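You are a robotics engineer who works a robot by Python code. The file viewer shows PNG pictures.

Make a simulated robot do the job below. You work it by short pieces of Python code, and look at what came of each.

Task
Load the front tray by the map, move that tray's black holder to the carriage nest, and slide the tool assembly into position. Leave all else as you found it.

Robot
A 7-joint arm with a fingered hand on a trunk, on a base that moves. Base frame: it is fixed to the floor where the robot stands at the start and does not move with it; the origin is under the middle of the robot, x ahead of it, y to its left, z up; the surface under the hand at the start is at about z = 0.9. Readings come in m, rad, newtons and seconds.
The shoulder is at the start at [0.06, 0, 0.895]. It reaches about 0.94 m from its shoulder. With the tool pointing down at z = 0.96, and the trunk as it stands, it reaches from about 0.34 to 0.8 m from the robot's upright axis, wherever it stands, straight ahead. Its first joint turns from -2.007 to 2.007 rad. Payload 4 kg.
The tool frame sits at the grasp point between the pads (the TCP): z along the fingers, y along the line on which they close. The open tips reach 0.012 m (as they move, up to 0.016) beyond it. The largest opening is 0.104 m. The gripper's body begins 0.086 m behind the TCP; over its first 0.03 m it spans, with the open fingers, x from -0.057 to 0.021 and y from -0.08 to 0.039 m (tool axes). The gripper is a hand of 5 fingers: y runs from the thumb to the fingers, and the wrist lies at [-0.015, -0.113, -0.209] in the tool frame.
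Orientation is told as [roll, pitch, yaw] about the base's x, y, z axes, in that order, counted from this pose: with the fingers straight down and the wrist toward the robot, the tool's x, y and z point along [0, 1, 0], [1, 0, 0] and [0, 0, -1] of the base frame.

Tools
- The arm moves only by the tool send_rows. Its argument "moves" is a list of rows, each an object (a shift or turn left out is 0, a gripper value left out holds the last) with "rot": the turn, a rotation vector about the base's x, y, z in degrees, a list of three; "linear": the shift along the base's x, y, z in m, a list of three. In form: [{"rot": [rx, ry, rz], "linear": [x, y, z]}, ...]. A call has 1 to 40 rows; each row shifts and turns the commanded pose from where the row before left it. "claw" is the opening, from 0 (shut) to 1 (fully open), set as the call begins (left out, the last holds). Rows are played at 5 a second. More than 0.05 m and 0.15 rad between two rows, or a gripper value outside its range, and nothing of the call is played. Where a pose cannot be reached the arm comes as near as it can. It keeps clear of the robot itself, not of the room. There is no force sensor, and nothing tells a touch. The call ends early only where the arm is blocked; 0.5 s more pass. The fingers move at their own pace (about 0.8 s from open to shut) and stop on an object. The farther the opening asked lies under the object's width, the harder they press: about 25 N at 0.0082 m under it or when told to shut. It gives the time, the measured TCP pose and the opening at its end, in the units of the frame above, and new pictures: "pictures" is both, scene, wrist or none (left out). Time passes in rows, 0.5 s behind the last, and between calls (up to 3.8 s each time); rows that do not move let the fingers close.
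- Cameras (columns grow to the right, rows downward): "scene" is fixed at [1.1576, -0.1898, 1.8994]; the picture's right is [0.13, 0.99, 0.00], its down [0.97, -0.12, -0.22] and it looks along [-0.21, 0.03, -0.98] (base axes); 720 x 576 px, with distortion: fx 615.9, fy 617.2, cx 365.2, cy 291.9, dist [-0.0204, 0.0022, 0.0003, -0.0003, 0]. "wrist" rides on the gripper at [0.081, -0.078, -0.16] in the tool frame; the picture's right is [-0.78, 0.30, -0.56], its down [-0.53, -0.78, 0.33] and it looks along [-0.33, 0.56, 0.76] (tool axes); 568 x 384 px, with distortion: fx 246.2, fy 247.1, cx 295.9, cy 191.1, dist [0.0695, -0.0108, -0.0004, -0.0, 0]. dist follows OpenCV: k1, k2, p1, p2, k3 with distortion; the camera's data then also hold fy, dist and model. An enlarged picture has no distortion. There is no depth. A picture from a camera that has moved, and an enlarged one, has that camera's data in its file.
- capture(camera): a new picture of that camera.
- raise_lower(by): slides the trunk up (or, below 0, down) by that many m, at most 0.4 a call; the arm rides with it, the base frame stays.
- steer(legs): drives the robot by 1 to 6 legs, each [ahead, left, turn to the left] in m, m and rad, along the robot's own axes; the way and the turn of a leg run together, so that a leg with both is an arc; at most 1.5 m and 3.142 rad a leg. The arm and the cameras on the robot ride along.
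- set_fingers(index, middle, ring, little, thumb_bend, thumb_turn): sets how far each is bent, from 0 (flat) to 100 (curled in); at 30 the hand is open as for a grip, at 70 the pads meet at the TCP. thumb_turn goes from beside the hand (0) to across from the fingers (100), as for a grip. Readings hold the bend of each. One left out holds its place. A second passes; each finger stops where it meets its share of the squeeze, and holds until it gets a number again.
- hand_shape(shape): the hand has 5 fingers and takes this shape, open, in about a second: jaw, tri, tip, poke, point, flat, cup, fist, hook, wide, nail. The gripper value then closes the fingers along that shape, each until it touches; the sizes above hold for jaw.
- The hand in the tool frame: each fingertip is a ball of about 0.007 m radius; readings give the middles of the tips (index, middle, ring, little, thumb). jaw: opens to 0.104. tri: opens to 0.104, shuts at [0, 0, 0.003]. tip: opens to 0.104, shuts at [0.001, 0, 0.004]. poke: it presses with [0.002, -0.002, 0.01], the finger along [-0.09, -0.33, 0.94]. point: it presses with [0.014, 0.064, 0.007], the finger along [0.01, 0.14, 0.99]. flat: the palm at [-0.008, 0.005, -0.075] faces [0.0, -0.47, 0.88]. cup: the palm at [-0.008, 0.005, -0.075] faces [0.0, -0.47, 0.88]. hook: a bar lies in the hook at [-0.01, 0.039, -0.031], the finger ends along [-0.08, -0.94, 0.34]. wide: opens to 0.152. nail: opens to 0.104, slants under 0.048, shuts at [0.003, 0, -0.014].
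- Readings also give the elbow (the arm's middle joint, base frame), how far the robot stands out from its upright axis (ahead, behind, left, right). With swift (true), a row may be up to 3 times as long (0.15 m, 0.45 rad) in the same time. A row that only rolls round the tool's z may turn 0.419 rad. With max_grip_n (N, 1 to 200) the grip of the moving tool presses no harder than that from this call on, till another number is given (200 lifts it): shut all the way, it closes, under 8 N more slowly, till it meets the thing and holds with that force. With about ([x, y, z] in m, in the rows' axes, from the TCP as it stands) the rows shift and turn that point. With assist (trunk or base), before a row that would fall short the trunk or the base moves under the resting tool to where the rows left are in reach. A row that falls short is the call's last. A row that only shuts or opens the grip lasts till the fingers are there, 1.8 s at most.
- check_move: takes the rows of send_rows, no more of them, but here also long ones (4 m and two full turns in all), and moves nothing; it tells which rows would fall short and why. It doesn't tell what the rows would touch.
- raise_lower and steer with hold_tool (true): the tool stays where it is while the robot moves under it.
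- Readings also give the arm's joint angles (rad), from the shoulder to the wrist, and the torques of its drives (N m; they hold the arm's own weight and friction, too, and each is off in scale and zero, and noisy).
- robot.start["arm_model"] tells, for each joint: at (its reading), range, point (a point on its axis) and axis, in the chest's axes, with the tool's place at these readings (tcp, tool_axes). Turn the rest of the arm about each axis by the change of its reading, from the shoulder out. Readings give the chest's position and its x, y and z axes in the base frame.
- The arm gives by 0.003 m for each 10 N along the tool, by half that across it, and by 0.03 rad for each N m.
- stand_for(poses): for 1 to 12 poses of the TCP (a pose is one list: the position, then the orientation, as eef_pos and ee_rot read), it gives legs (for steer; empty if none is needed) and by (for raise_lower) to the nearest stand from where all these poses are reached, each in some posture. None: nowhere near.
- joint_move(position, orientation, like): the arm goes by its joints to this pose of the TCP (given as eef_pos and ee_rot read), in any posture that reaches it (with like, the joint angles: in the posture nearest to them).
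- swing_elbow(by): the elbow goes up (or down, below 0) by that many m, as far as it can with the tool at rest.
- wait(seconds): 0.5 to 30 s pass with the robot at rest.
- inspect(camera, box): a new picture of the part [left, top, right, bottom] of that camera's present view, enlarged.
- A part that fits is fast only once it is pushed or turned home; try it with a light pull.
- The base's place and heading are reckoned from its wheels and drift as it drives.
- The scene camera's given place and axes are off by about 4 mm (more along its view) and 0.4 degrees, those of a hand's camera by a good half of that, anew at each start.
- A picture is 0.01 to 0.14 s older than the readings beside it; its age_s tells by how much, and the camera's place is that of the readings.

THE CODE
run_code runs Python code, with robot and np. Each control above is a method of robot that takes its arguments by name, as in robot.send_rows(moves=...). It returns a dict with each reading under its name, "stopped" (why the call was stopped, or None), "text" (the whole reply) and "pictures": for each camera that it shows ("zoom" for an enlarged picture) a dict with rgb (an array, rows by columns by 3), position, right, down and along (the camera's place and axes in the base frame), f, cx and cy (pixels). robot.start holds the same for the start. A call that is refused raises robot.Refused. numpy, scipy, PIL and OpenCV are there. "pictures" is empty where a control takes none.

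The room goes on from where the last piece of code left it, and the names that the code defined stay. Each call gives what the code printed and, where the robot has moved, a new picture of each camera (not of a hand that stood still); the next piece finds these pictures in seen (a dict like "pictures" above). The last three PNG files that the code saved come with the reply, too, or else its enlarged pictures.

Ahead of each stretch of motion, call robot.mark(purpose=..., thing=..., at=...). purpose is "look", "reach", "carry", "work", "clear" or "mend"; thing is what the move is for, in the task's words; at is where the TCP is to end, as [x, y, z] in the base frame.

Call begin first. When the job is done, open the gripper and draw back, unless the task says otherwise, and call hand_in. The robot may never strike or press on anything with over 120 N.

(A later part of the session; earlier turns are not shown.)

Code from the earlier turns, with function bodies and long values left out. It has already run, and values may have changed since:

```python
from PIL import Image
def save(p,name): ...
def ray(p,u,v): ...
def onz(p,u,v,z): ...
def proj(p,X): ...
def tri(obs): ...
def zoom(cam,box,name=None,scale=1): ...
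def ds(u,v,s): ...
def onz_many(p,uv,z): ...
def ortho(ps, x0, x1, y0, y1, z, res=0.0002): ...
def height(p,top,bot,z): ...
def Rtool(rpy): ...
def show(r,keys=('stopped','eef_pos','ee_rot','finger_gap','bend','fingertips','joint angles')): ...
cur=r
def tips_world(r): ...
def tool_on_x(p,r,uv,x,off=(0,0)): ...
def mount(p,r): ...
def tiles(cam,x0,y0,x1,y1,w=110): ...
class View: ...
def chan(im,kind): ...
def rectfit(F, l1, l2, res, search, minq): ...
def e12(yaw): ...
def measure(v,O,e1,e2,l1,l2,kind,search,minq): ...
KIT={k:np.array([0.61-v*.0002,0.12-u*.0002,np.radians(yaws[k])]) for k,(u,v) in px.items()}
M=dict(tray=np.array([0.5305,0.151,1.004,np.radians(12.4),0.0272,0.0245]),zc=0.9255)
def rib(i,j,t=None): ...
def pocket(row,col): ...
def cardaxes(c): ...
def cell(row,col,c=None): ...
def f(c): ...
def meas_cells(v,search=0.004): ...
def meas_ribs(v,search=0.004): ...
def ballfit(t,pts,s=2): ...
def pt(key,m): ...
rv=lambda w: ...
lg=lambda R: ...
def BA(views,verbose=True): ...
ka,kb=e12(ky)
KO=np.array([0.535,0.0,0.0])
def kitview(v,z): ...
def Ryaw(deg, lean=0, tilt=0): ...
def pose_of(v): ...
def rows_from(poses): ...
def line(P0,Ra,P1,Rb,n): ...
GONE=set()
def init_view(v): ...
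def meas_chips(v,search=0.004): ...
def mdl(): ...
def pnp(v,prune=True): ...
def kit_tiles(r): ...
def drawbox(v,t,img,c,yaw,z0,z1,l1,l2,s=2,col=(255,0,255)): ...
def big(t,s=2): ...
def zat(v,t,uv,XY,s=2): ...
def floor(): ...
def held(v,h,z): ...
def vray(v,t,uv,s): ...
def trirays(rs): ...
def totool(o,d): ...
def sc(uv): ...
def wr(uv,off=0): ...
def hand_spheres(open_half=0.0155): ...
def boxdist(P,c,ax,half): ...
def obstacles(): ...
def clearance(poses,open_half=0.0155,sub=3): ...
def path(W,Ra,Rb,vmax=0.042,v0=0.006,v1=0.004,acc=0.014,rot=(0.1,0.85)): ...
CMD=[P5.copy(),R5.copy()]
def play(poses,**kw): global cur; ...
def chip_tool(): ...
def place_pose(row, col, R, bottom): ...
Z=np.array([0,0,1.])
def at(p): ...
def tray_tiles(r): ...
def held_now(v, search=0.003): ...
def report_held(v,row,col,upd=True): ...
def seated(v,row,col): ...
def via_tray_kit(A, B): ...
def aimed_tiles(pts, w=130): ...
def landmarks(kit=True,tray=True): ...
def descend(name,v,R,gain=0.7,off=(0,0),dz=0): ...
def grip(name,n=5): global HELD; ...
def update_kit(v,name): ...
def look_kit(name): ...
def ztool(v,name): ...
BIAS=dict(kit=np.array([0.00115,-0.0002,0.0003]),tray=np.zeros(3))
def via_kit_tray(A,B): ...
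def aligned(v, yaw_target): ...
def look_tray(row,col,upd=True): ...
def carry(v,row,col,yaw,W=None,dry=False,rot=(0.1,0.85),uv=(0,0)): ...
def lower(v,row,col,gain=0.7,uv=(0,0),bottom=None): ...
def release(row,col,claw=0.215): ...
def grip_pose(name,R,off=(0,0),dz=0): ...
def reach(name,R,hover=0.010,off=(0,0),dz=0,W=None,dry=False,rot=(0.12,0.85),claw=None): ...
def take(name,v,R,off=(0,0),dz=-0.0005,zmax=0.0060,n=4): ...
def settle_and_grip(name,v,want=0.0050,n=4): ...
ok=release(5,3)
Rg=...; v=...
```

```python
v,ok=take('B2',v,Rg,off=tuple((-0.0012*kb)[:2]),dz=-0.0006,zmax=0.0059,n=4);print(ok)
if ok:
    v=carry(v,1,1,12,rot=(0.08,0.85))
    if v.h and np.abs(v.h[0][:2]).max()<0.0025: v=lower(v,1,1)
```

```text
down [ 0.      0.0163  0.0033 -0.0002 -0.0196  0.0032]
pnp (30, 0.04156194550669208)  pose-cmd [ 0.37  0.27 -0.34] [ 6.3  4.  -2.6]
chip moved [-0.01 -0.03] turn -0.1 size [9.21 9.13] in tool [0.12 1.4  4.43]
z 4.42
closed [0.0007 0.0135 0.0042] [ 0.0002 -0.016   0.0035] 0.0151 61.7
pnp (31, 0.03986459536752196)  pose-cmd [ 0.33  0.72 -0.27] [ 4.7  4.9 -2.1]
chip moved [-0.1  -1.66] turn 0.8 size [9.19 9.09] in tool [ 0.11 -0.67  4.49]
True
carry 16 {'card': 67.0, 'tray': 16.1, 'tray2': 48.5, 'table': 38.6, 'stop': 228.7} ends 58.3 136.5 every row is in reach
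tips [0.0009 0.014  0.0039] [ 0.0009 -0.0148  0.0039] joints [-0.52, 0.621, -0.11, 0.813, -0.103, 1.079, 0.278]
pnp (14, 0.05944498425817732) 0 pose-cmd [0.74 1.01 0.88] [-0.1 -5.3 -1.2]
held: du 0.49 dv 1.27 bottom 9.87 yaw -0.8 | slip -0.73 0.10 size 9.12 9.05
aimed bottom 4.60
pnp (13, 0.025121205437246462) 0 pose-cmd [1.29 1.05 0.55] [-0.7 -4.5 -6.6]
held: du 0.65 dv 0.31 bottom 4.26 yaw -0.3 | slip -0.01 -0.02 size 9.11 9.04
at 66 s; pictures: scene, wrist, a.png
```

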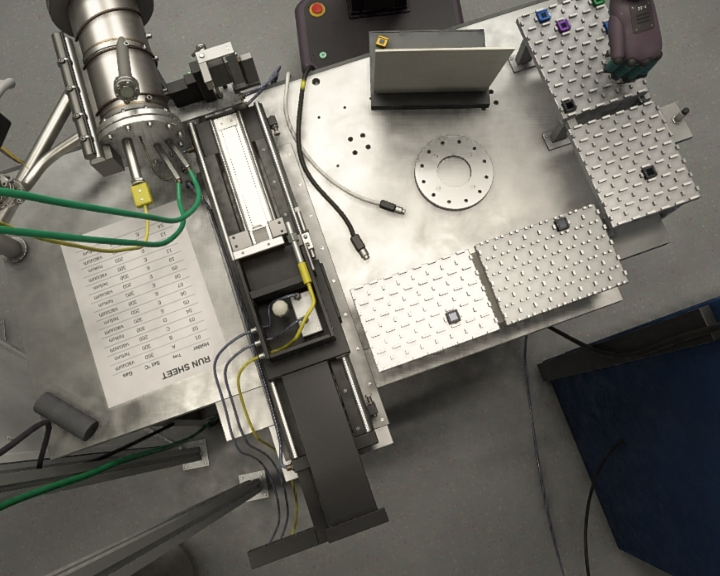

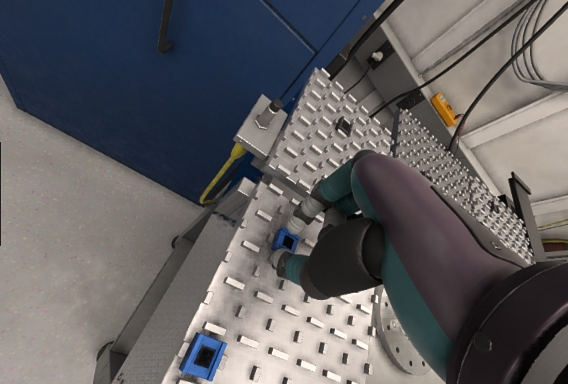

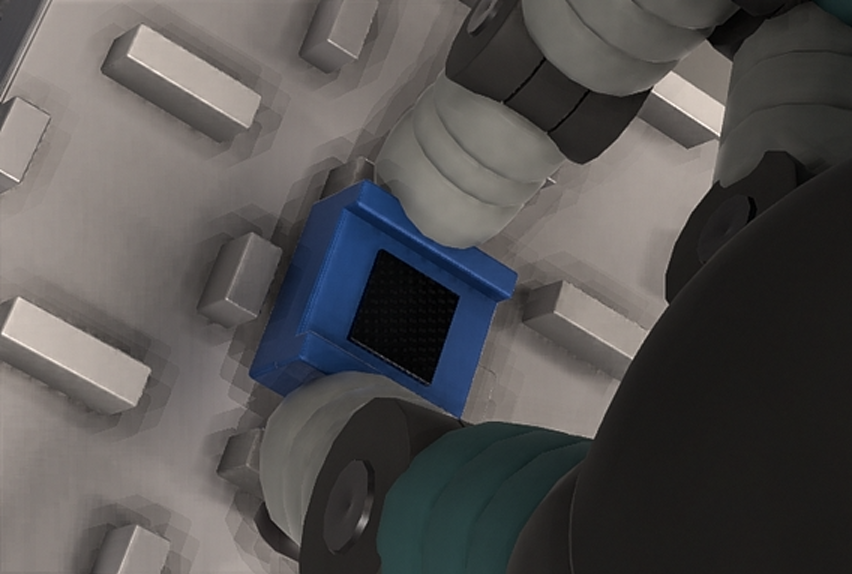

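```python
ok=release(1,1,claw=0.295);print(ok)
if ok:
    Rg=Ryaw(np.degrees(KIT['Y2'][2])+45,0,0)
    v=reach('Y2',Rg)
```

```text
released: tips [0.0002 0.0231 0.0046] [ 0.0003 -0.0223  0.0028] (13, 0.0522630848021913) seat [2.02 0.51 0.   9.17 9.21]
True
reach Y2 15 {'card': 43.4, 'tray': 32.0, 'tray2': 54.7, 'table': 34.1, 'stop': 239.1} end 34.9 every row is in reach
tips [0.0002 0.0231 0.0046] [ 0.0003 -0.0223  0.0028] joints [-0.279, 0.079, -0.291, 1.798, 0.007, 0.62, 0.035]
pnp (7, 0.01178452825182497)  pose-cmd [ 0.39 -0.83 -0.27] [ 2.2 -3.2 -0.1]
chip moved [-0.01 -0.02] turn -0.1 size [9.3  8.95] in tool [ 1.1   0.31 14.84]
at 72 s; pictures: scene, wrist, b.png, a.png
```

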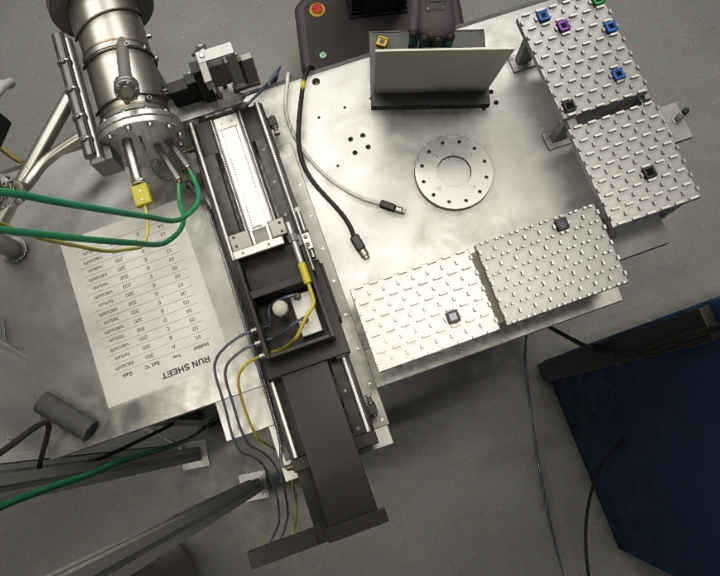

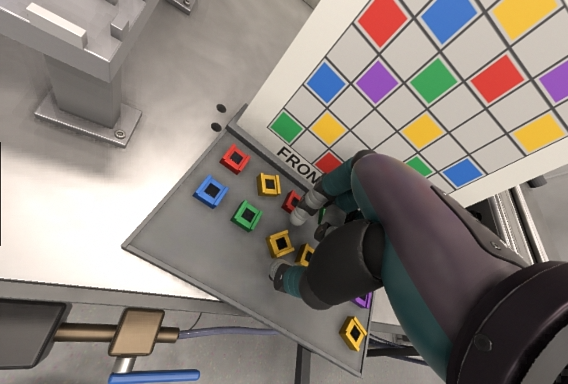

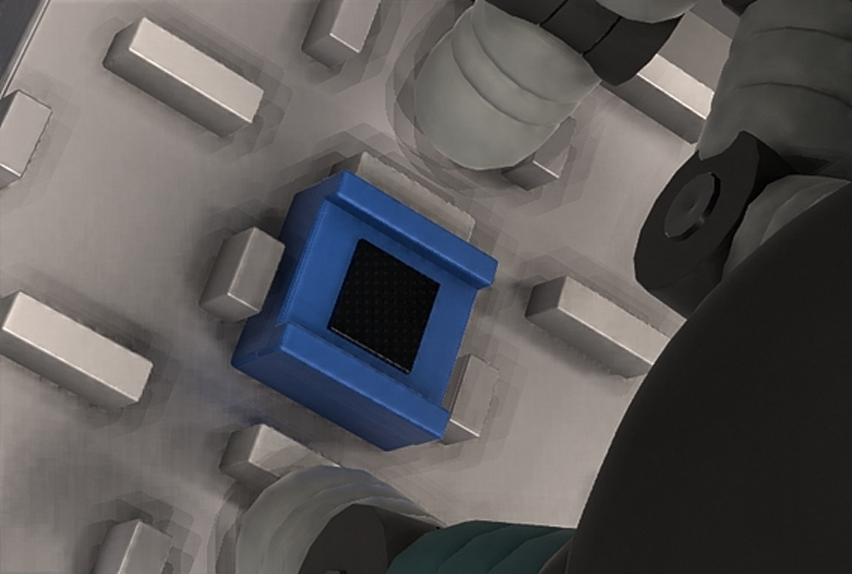

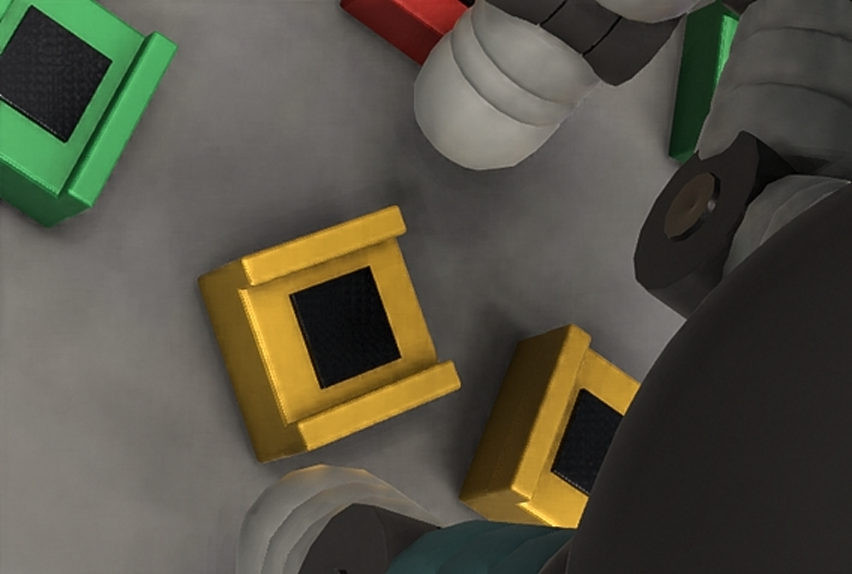

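```python
BIAS['kit']=np.array([0.0007,-0.0003,0.0002])
v,ok=take('Y2',v,Rg,dz=-0.0008,zmax=0.0057,n=3.5);print(ok)
```

```text
down [ 0.0002  0.0231  0.0046  0.0003 -0.0223  0.0028]
pnp (8, 0.01442654851145671)  pose-cmd [-0.45 -0.29 -0.  ] [ 1.9 -3.4  0.1]
chip moved [0.02 0.01] turn 0.0 size [9.34 8.95] in tool [-0.19  0.94  4.89]
z 4.88
closed [-0.0001  0.0116  0.0038] [-0.0003 -0.0139  0.0028] 0.0118 73.9
pnp (8, 0.01417492138292856)  pose-cmd [-0.8  -0.58  0.06] [ 1.8 -3.1 -0. ]
chip not found
False
at 74 s; pictures: scene, wrist, a.png
```

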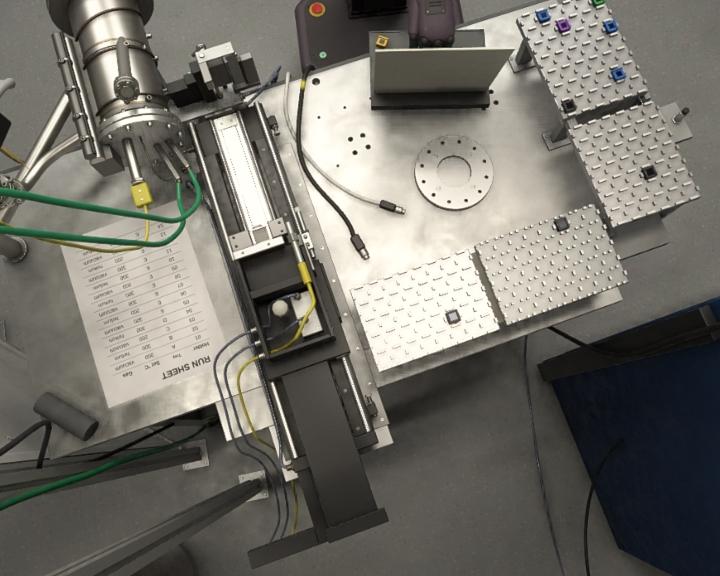

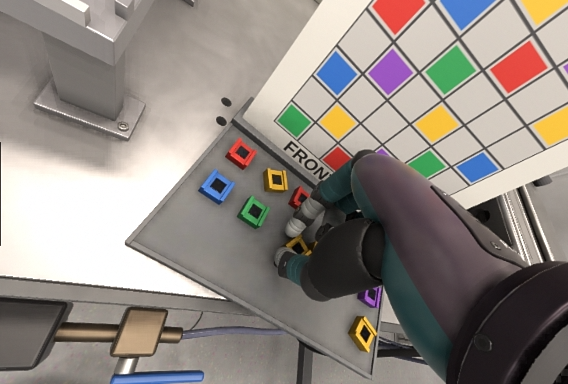

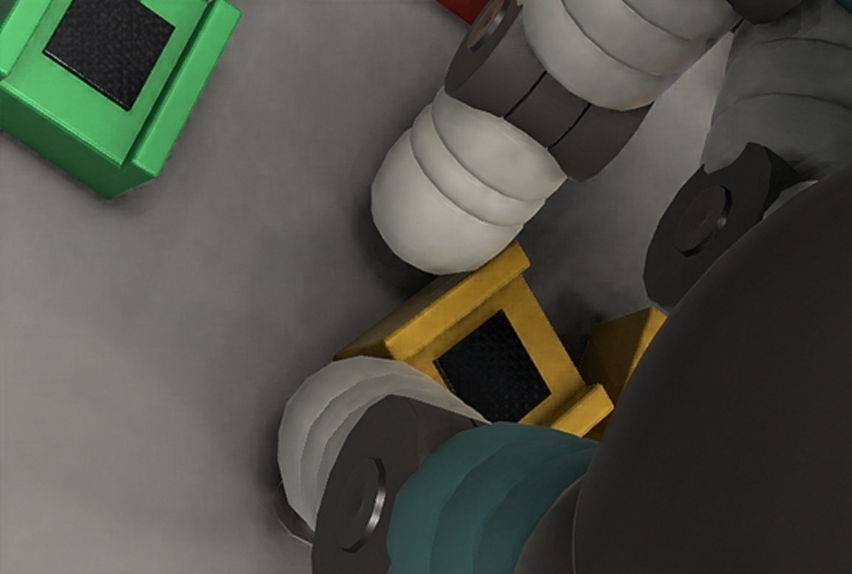

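```python
GONE.discard('Y2')
robot.mark(purpose='mend',thing='yellow holder in the kit',at=at(CMD[0]+0.02*Z))
A=CMD[0]
r=play([tuple(CMD),(A+0.003*Z,CMD[1]),(A+0.011*Z,CMD[1]),(A+0.02*Z+0.005*kb,CMD[1])],claw=0.215);print(np.array(r['fingertips'])[[0,4]])
v=look_kit('Y2')
im=v.patch(np.r_[KO[:2],M['zc']],-ka,-kb,0.07,0.11,0.0002,False);Image.fromarray(im).save('b.png')
```

```text
[[ 0.0001  0.0182  0.0046]
 [-0.0001 -0.0195  0.0034]]
pnp (10, 0.02486035267771368)  pose-cmd [-0.17 -0.63 -0.76] [ 3.1 -2.   0.1]
chip not found
at 75 s; pictures: scene, wrist, a.png, b.png
```

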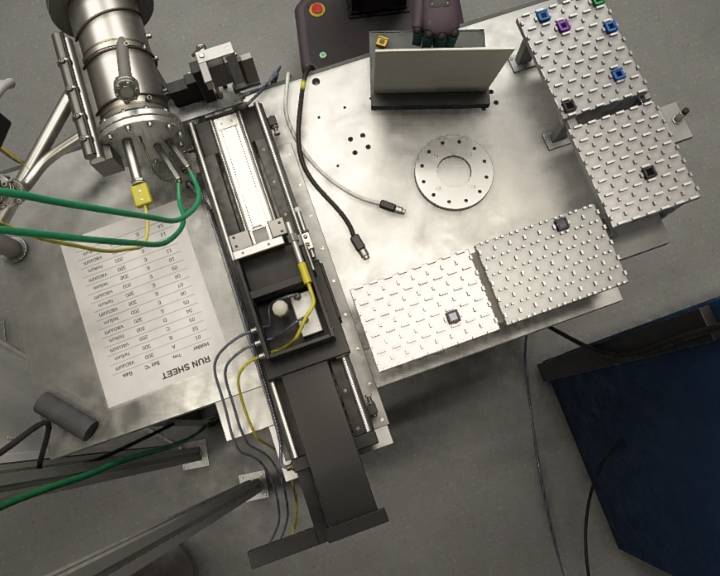

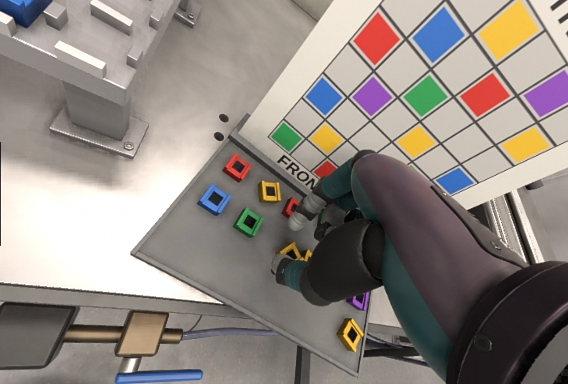

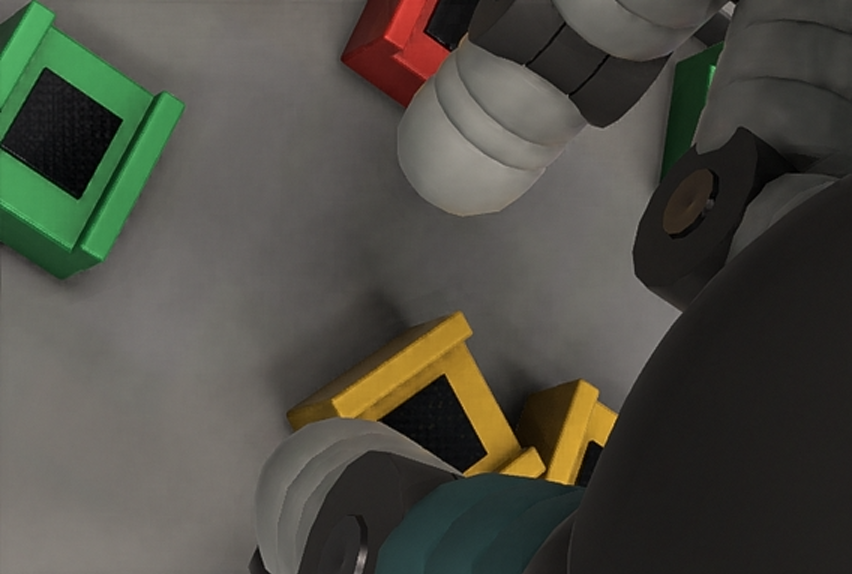

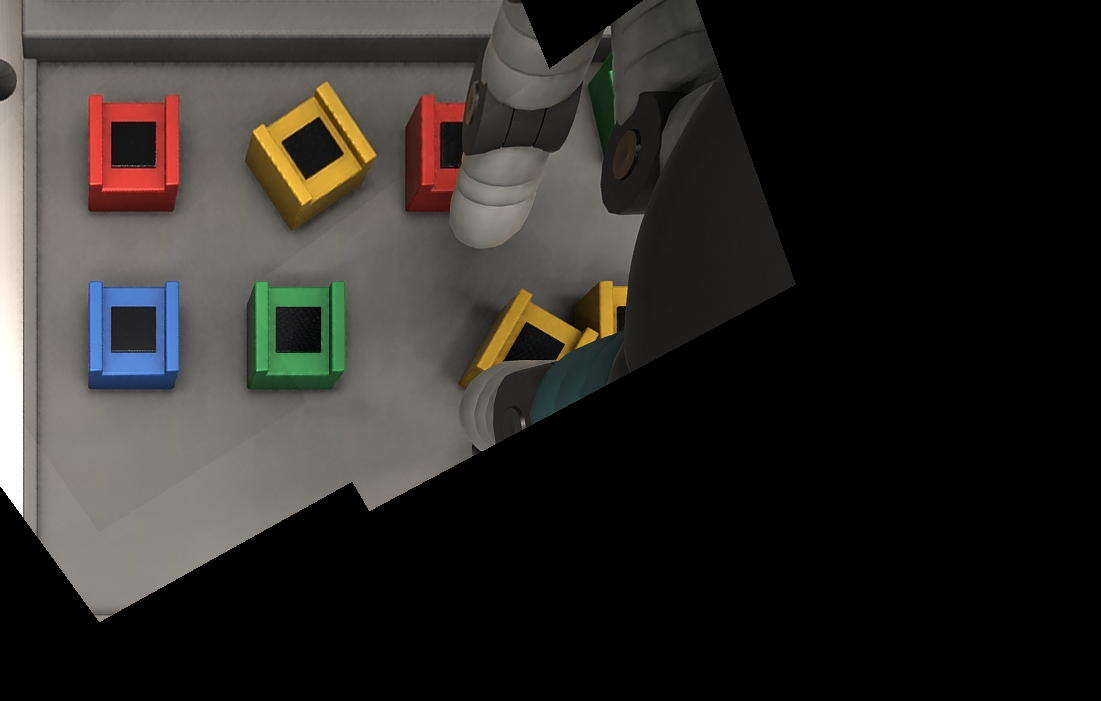

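```python
KIT['Y2'][:2]=(KO-0.00055*ka+0.0031*kb)[:2];KIT['Y2'][2]=np.radians(-37)
KIT['Y3'][:2]+=(-0.0035*kb)[:2]
Rg=Ryaw(53,0,0);offG=tuple(-0.005*e12(KIT['Y2'][2])[0][:2])
G=grip_pose('Y2',Rg,offG)+0.010*Z-BIAS['kit']
ps=line(CMD[0],CMD[1],G,Rg,9);print(clearance(ps,0.019),robot.check_move(moves=rows_from(ps))['text'][:30])
robot.mark(purpose='mend',thing='yellow holder in the kit',at=at(G-0.01*Z))
r=play(ps);print(r['joint angles'])
v=look_kit('Y2')
im=v.patch(np.r_[KO[:2],M['zc']],-ka,-kb,0.07,0.11,0.0002,False);Image.fromarray(im).save('b.png')
```

```text
{'card': 30.0, 'tray': 95.6, 'tray2': 224.5, 'table': 12.0, 'stop': 167.9} every row is in reach
fingerti
[0.016, 0.253, -0.255, 1.593, 0.737, 1.134, -1.443]
pnp (14, 0.018107587038201145)  pose-cmd [ 0.52 -0.28 -0.37] [ 1.7 -3.9 -3.5]
chip moved [-0.07  0.32] turn 0.7 size [9.22 9.03] in tool [-4.85  0.37 15.14]
at 78 s; pictures: scene, wrist, a.png, b.png
```

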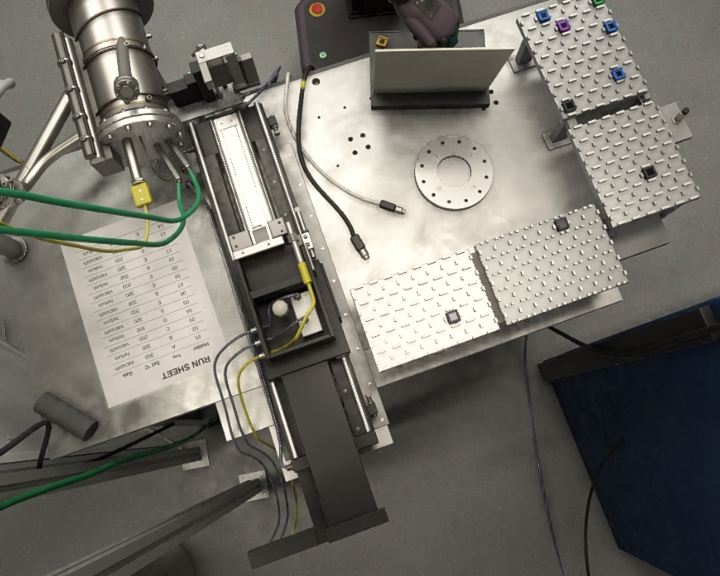

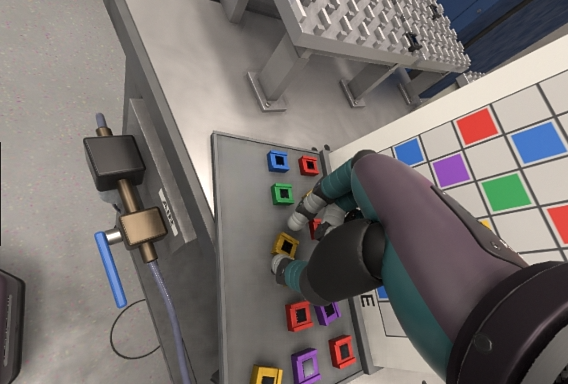

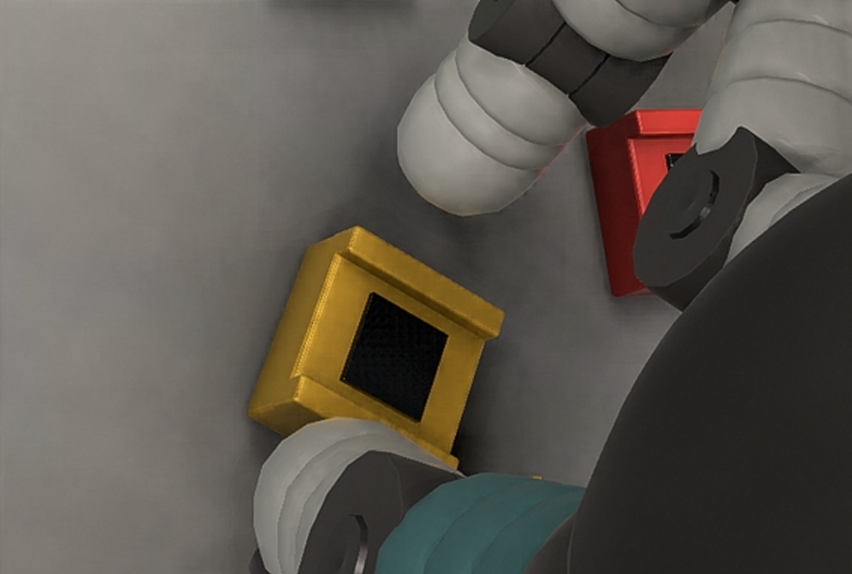

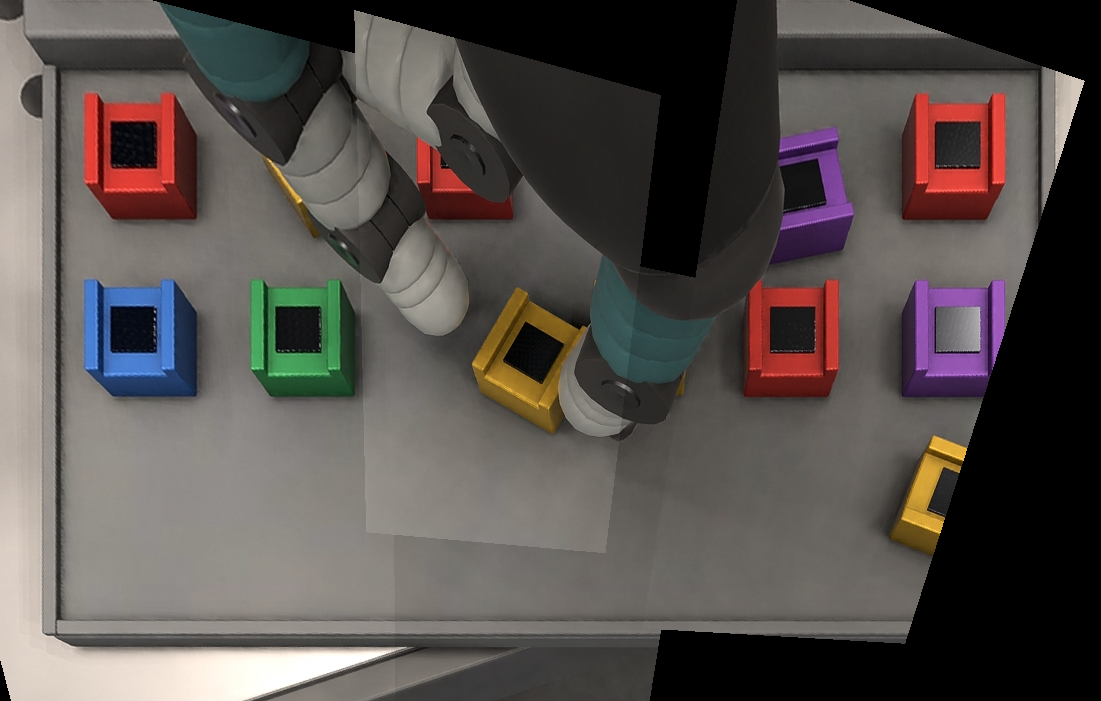

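```python
BIAS['kit']=np.array([0.0005,-0.0002,0.0002])
Rg=Ryaw(53.7,0,0)
v,ok=take('Y2',v,Rg,off=offG,dz=-0.0005,zmax=0.0059,n=4);print(ok)
if ok:
    robot.mark(purpose='carry',thing='yellow holder to the front tray',at=at(pocket(5,1)+0.011*Z))
    A=CMD[0];play([tuple(CMD),(A+0.002*Z,CMD[1]),(A+0.006*Z,CMD[1])])
    v=View(aimed_tiles(landmarks(True,False),140),cur);init_view(v);meas_chips(v);meas_cells(v);print(pnp(v),pose_of(v)[0]-CMD[0])
    print(held_now(v));Image.fromarray(big(v.t[-1],1.5)).save('b.png')
```

```text
down [ 0.0001  0.0182  0.0046 -0.0001 -0.0195  0.0034]
pnp (10, 0.027966152972723302)  pose-cmd [ 0.65 -0.41 -0.5 ] [ 1.2 -2.4 -5. ]
chip moved [0.02 0.01] turn -0.1 size [9.26 9.13] in tool [-4.61 -0.    4.74]
z 4.73
closed [0.0006 0.0139 0.0043] [ 0.0003 -0.015   0.003 ] 0.0135 80.0
pnp (10, 0.02496140873211652)  pose-cmd [ 0.69  0.56 -0.47] [ 2.2 -3.1 -4.8]
chip moved [-0.18  1.12] turn 0.9 size [9.27 8.98] in tool [-4.96  0.3   4.76]
True
(8, 0.020162954516395163) [ 0.0005  0.0001 -0.0011]
{'n': array([-0.0088,  0.2149]), 'o': (np.float64(-0.0002735107684959303), np.float64(9.514009394269182e-05)), 's': (np.float64(0.009147630049047218), np.float64(0.008928885402310169)), 'ang': np.float64(-0.02089894303139173), 'X': array([0.5351, 0.0042, 0.9212])}
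at 81 s; pictures: scene, wrist, a.png, b.png
```

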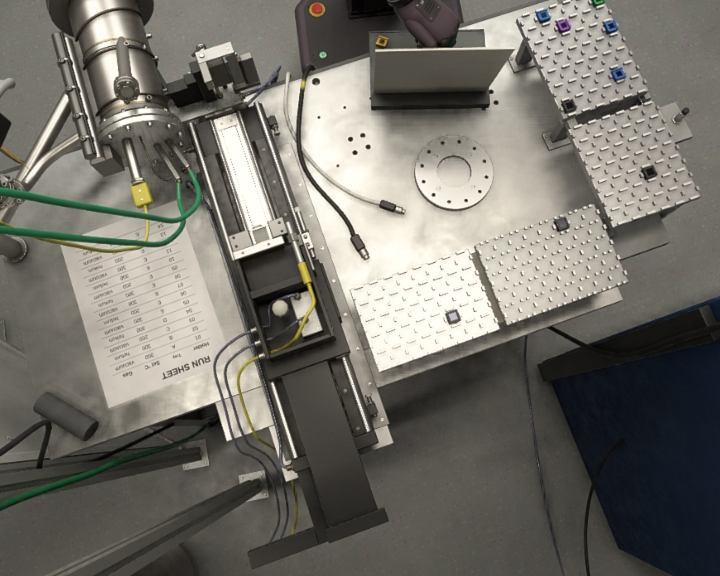

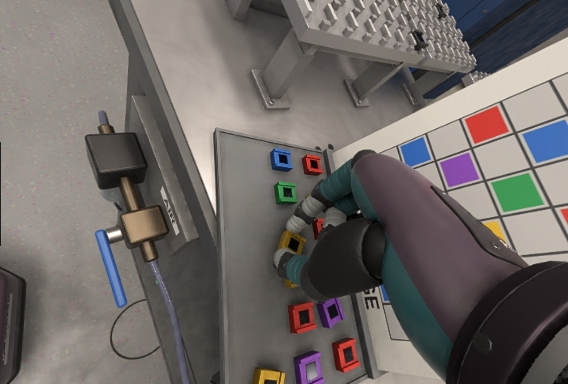

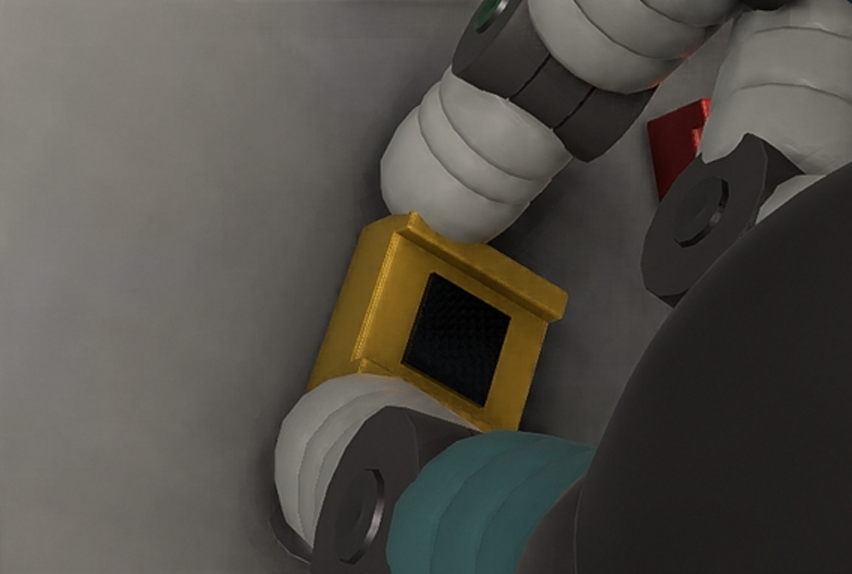

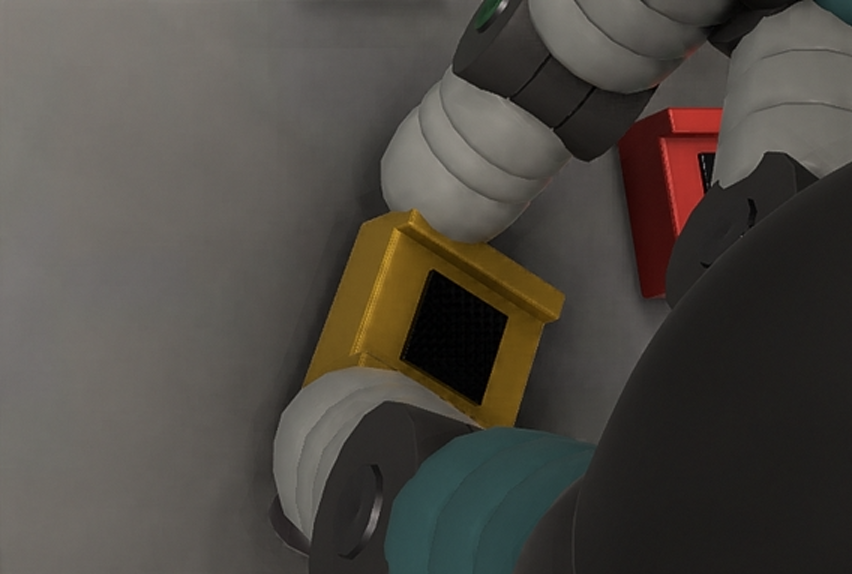

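```python
BIAS['tray']=np.array([0.0004,0.0007,0.0])
v=carry(v,5,1,102)
if v.h and np.abs(v.h[0][:2]).max()<0.0025: v=lower(v,5,1)
```

```text
carry 13 {'card': 38.4, 'tray': 29.1, 'tray2': 143.8, 'table': 46.8, 'stop': 182.1} ends 28.6 91.0 every row is in reach
tips [0.0014 0.0141 0.0042] [ 0.0003 -0.015   0.003 ] joints [-0.286, 0.6, -0.016, 0.846, 0.656, 1.62, -1.431]
pnp (18, 0.030466505023038853) 0 pose-cmd [ 1.15  0.01 -0.78] [ 3.1  0.6 -2.1]
held: du 0.39 dv -0.85 bottom 8.22 yaw -1.5 | slip -0.20 -0.03 size 9.07 8.99
aimed bottom 4.34
pnp (18, 0.026368393699846504) 0 pose-cmd [ 0.64 -0.32 -0.35] [ 2.3  1.4 -3. ]
held: du -0.46 dv -0.35 bottom 4.77 yaw -0.0 | slip -0.00 0.00 size 9.07 8.99
at 85 s; pictures: scene, wrist, a.png
```

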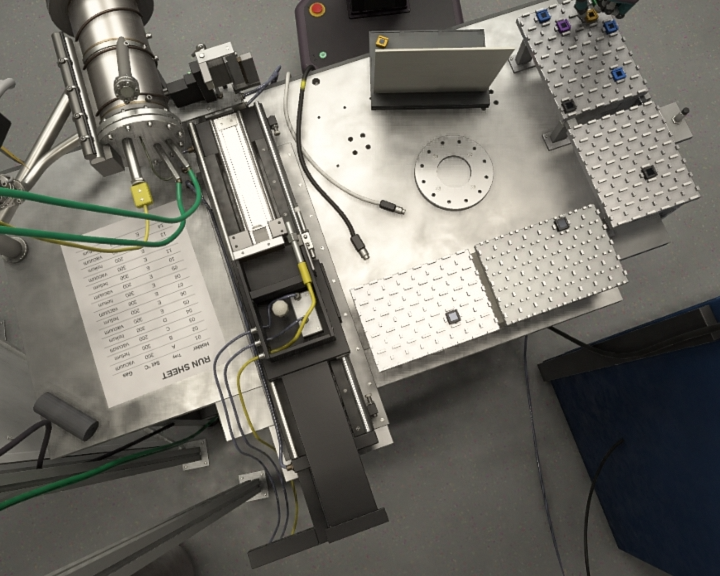

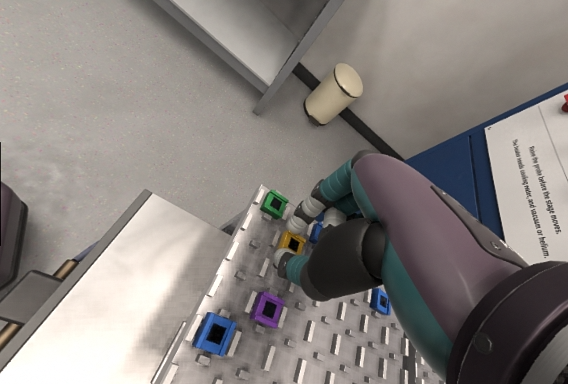

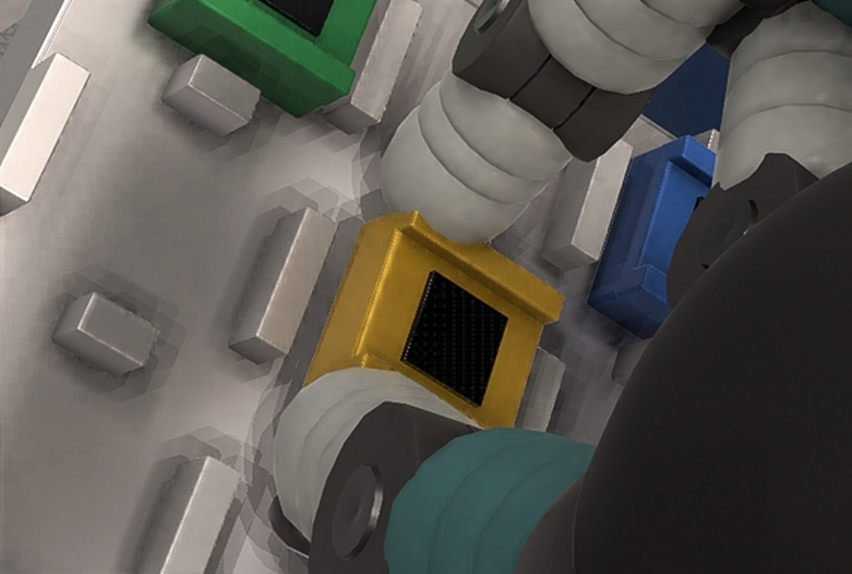

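```python
ok=release(5,1);print(ok)
if ok:
    Rg=Ryaw(83.9,0,0);offG=tuple((-0.0017*kb)[:2])
    v=reach('G2',Rg,off=offG)
```

```text
released: tips [0.0005 0.019  0.0051] [ 0.0005 -0.0187  0.0027] (19, 0.03538578528882719) seat [-1.67 -0.59  0.11  9.23  9.15]
True
reach G2 12 {'card': 31.2, 'tray': 33.8, 'tray2': 150.7, 'table': 36.5, 'stop': 187.7} end 22.3 every row is in reach
tips [0.0005 0.019  0.0051] [ 0.0005 -0.0187  0.0027] joints [0.038, 0.431, -0.136, 1.347, 0.709, 1.445, -1.745]
pnp (19, 0.013583061584749317) {('rib', 2, 3): np.float64(0.34)} pose-cmd [-0.6   2.07  0.36] [ 1.4  0.4 -5.4]
chip moved [0.02 0.  ] turn 0.3 size [9.19 9.04] in tool [-1.16 -0.45 15.86]
at 90 s; pictures: scene, wrist, b.png, a.png
```

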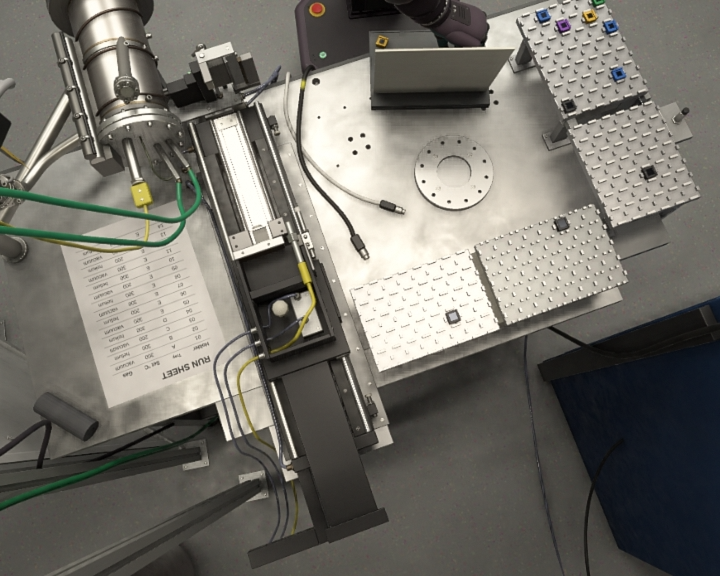

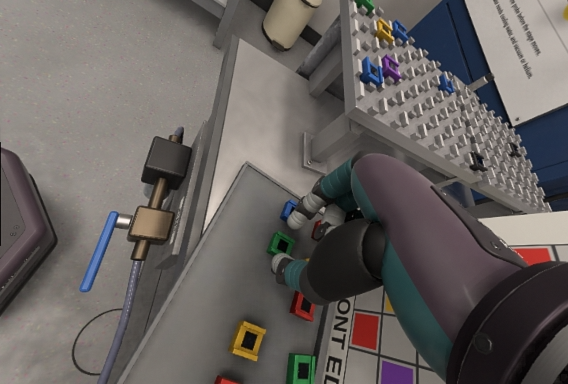

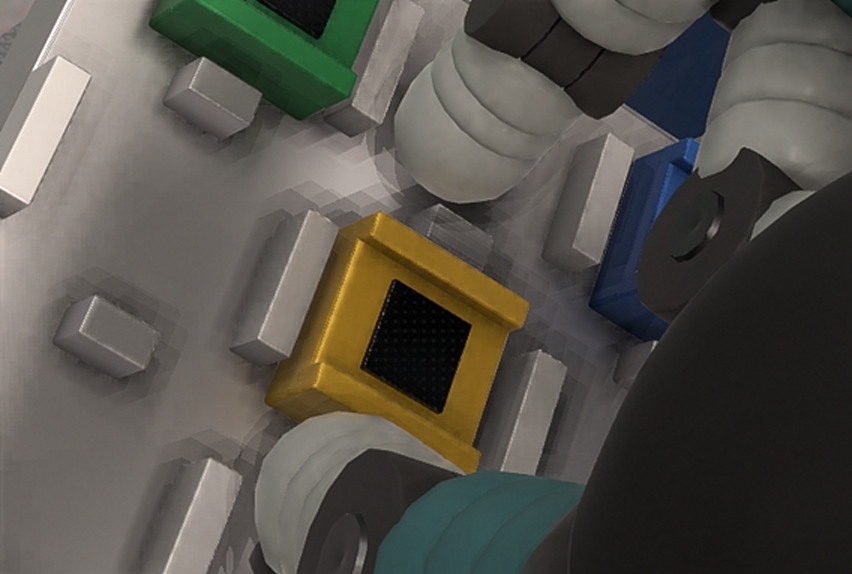

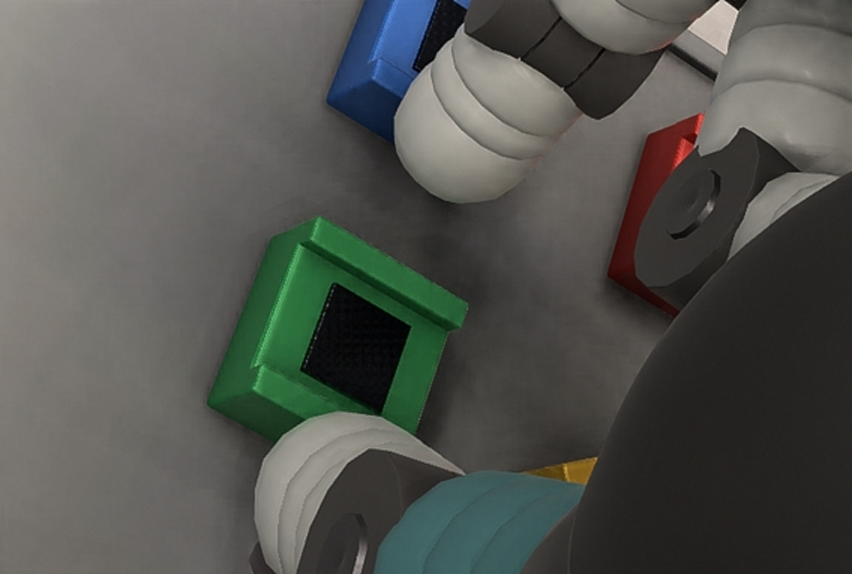

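```python
def take(name,v,R,off=(0,0),dz=-0.0008,zmax=0.0058,n=4):
    update_kit(v,name)
    P,_=pose_of(v);err=P-CMD[0];g=np.array([0.9,0.35,0.4]);G=grip_pose(name,R,off,dz)-(g*err+(1-g)*np.array([0.0005,-0.0002,0.0004]));A=CMD[0]
    r=play([tuple(CMD),(np.r_[G[:2],.8*A[2]+.2*G[2]],R),(np.r_[G[:2],.25*A[2]+.75*G[2]],R),(G,R)]);print('down',np.array(r['fingertips'])[[0,4]].ravel())
    v=look_kit(name);zt=ztool(v,name);print('z %.2f'%(zt*1e3))
    if zt>0.0072: print('TOO HIGH, not closing');return v,False
    if zt>zmax: return settle_and_grip(name,v,0.0048,n)
    v=grip(name,n);t=np.array(cur['fingertips'])
    return v,(v.m is not None and t[0,1]-t[4,1]>0.028)
def put(v,row,col,yaw,**kw):
    v=carry(v,row,col,yaw,**kw)
    if v.h and np.abs(v.h[0][:2]-kw.get('uv',(0,0))).max()<0.0028: v=lower(v,row,col,uv=kw.get('uv',(0,0)))
    return v
v,ok=take('G2',v,Rg,off=tuple((-0.0025*kb)[:2]));print(ok)
if ok:
    carry(v,4,4,102,dry=True)
    v=put(v,4,4,102)
```

```text
down [-0.0001  0.018   0.0041  0.0005 -0.0187  0.0027]
pnp (14, 0.09148662392484265)  pose-cmd [-0.71  0.69  0.41] [ 2.5  2.4 -3.4]
chip moved [-0.2  -0.86] turn -0.1 size [9.23 9.15] in tool [0.15 1.56 4.93]
z 4.92
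closed [0.0012 0.0152 0.0035] [ 0.0003 -0.0135  0.0033] 0.0174 92.6
pnp (12, 0.09270285712646739) {('rib', 2, 5): np.float64(0.54)} pose-cmd [-0.69  0.55  0.14] [ 2.3  2.6 -3.1]
chip moved [-0.23 -1.42] turn 2.3 size [9.26 9.02] in tool [0.21 1.13 4.66]
True
carry 12 {'card': 30.1, 'tray': 26.3, 'tray2': 115.7, 'table': 35.3, 'stop': 185.8} ends 21.5 30.1 every row is in reach
carry 12 {'card': 30.1, 'tray': 26.3, 'tray2': 115.7, 'table': 35.3, 'stop': 185.8} ends 21.5 30.1 every row is in reach
tips [0.0005 0.0148 0.0036] [-0.0003 -0.015   0.0035] joints [-0.166, 0.714, -0.047, 0.661, 0.688, 1.74, -1.473]
pnp (22, 0.025503758295039584) 1 pose-cmd [-0.29  1.08 -0.39] [ 0.5  0.4 -4.9]
held: du -0.67 dv -0.15 bottom 8.61 yaw -1.7 | slip -0.09 -0.67 size 9.19 9.00
aimed bottom 4.44
pnp (20, 0.031121810603211862) 0 pose-cmd [-0.    0.96 -0.81] [-1.2 -0.9 -5.4]
held: du 0.04 dv -0.27 bottom 4.03 yaw -0.0 | slip -0.00 -0.03 size 9.19 9.01
at 97 s; pictures: scene, wrist, a.png
```

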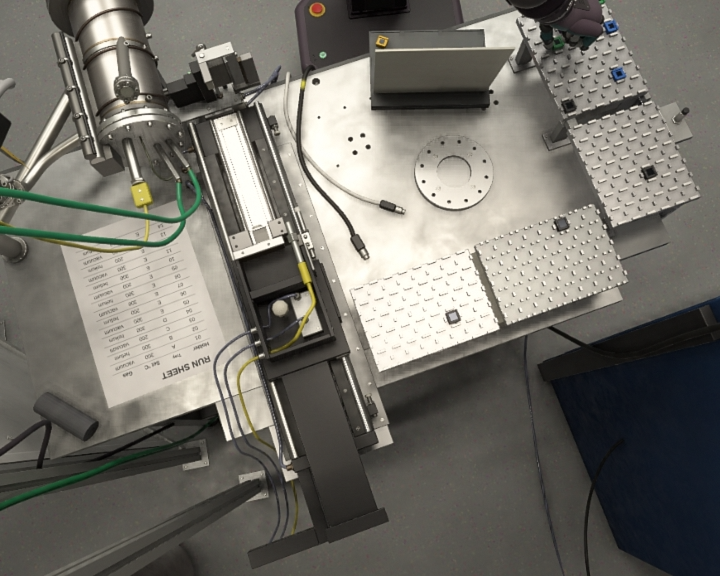

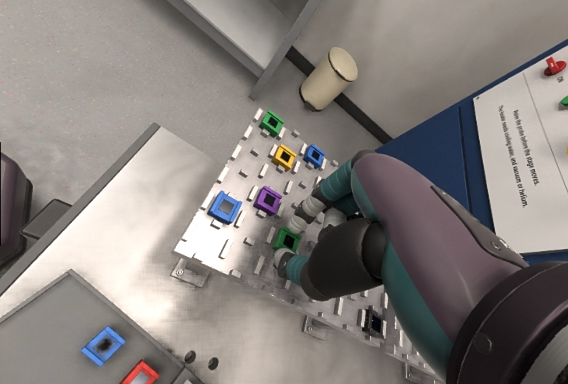

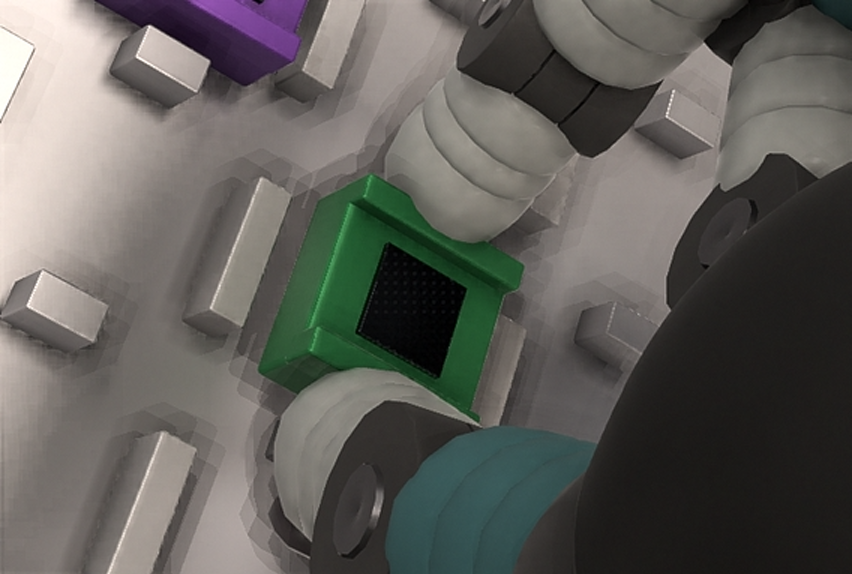

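```python
ok=release(4,4);print(ok)
BIAS['kit']=np.array([0.0003,0.0004,0.0])
if ok:
    Rg=Ryaw(83.9,0,0);offG=tuple((-0.001*kb)[:2])
    v=reach('B1',Rg,off=offG)
```

```text
released: tips [-0.0001  0.0176  0.0039] [ 0.     -0.019   0.0035] (20, 0.03496121785915675) seat [-0.46 -1.14 -0.03  9.23  9.16]
True
reach B1 11 {'card': 30.3, 'tray': 19.9, 'tray2': 124.6, 'table': 33.8, 'stop': 215.6} end 22.3 every row is in reach
tips [-0.0001  0.0176  0.0039] [ 0.     -0.019   0.0035] joints [-0.024, 0.436, -0.129, 1.344, 0.712, 1.403, -1.688]
pnp (29, 0.039260118871869046)  pose-cmd [-0.09  2.04 -1.38] [-0.2  3.6 -6. ]
chip moved [0.07 2.36] turn -1.1 size [9.17 9.12] in tool [-0.47  1.78 14.32]
at 101 s; pictures: scene, wrist, b.png, a.png
```

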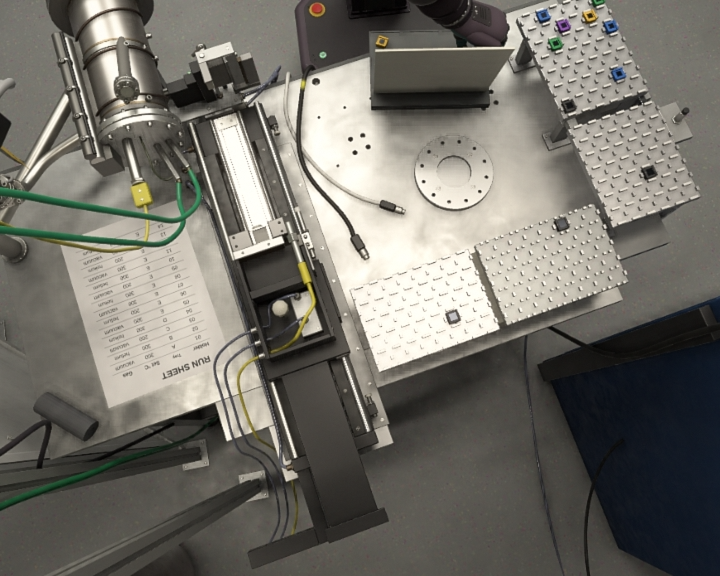

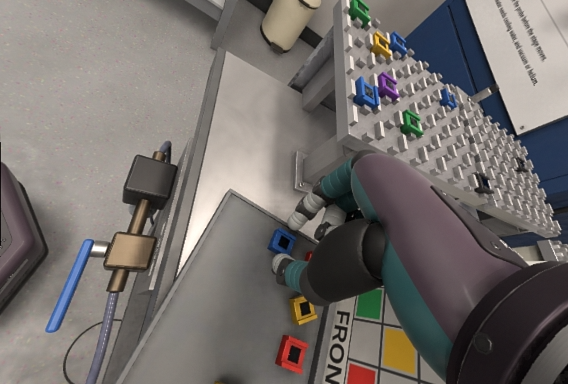

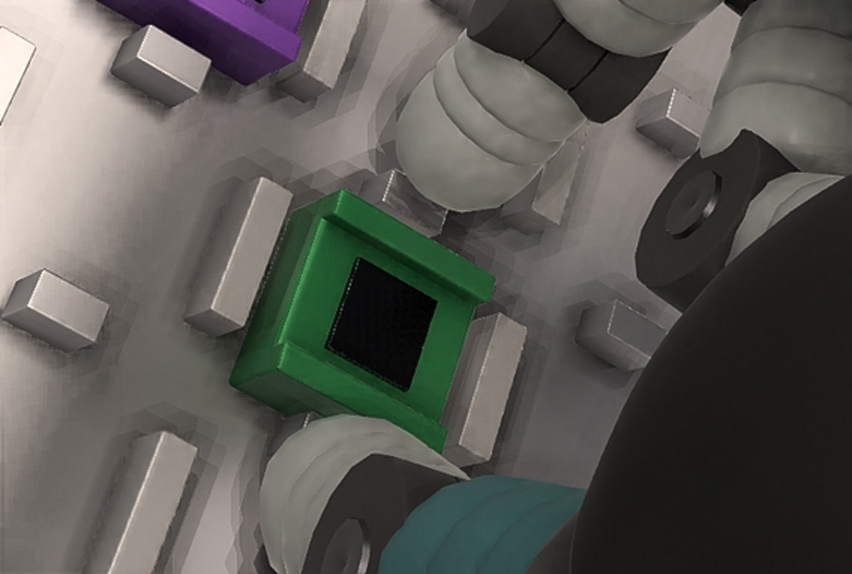

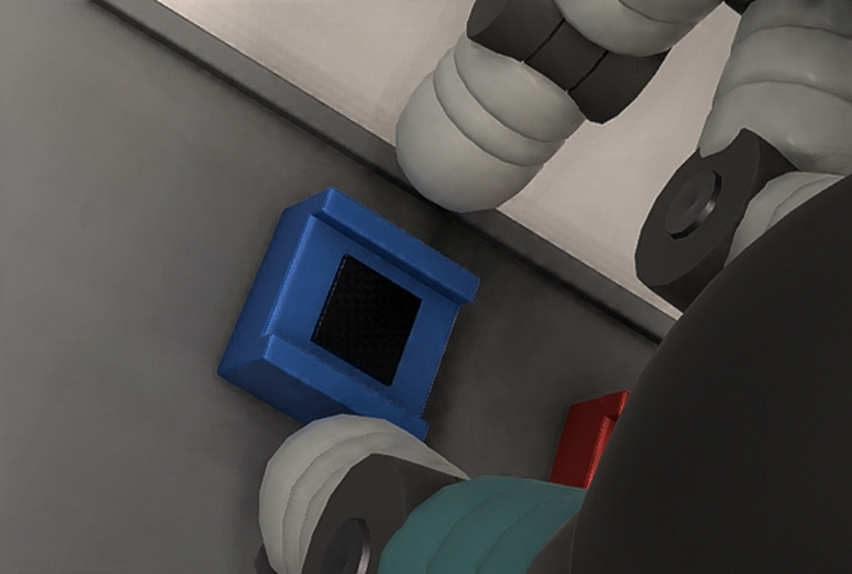

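```python
v,ok=take('B1',v,Rg,off=tuple((-0.0008*kb)[:2]),dz=-0.0004,zmax=0.006);print(ok)
if ok:
    v=put(v,3,5,12,rot=(0.15,0.85))
```

```text
down [-0.0001  0.0176  0.0039  0.     -0.019   0.0035]
pnp (16, 0.03646182796369317)  pose-cmd [0.32 1.19 0.88] [ 0.5  1.1 -5.8]
chip moved [0.04 0.09] turn 0.0 size [9.2  9.11] in tool [0.43 0.24 6.49]
z 6.49
closed [0.0012 0.014  0.0042] [ 0.0003 -0.0135  0.0032] 0.0128 102.9
pnp (29, 0.062476010725106584)  pose-cmd [0.19 1.38 1.06] [ 5.4  0.3 -4.7]
chip moved [0.07 0.17] turn 2.2 size [9.21 9.03] in tool [0.25 0.12 4.99]
False
at 103 s; pictures: scene, wrist, a.png
```

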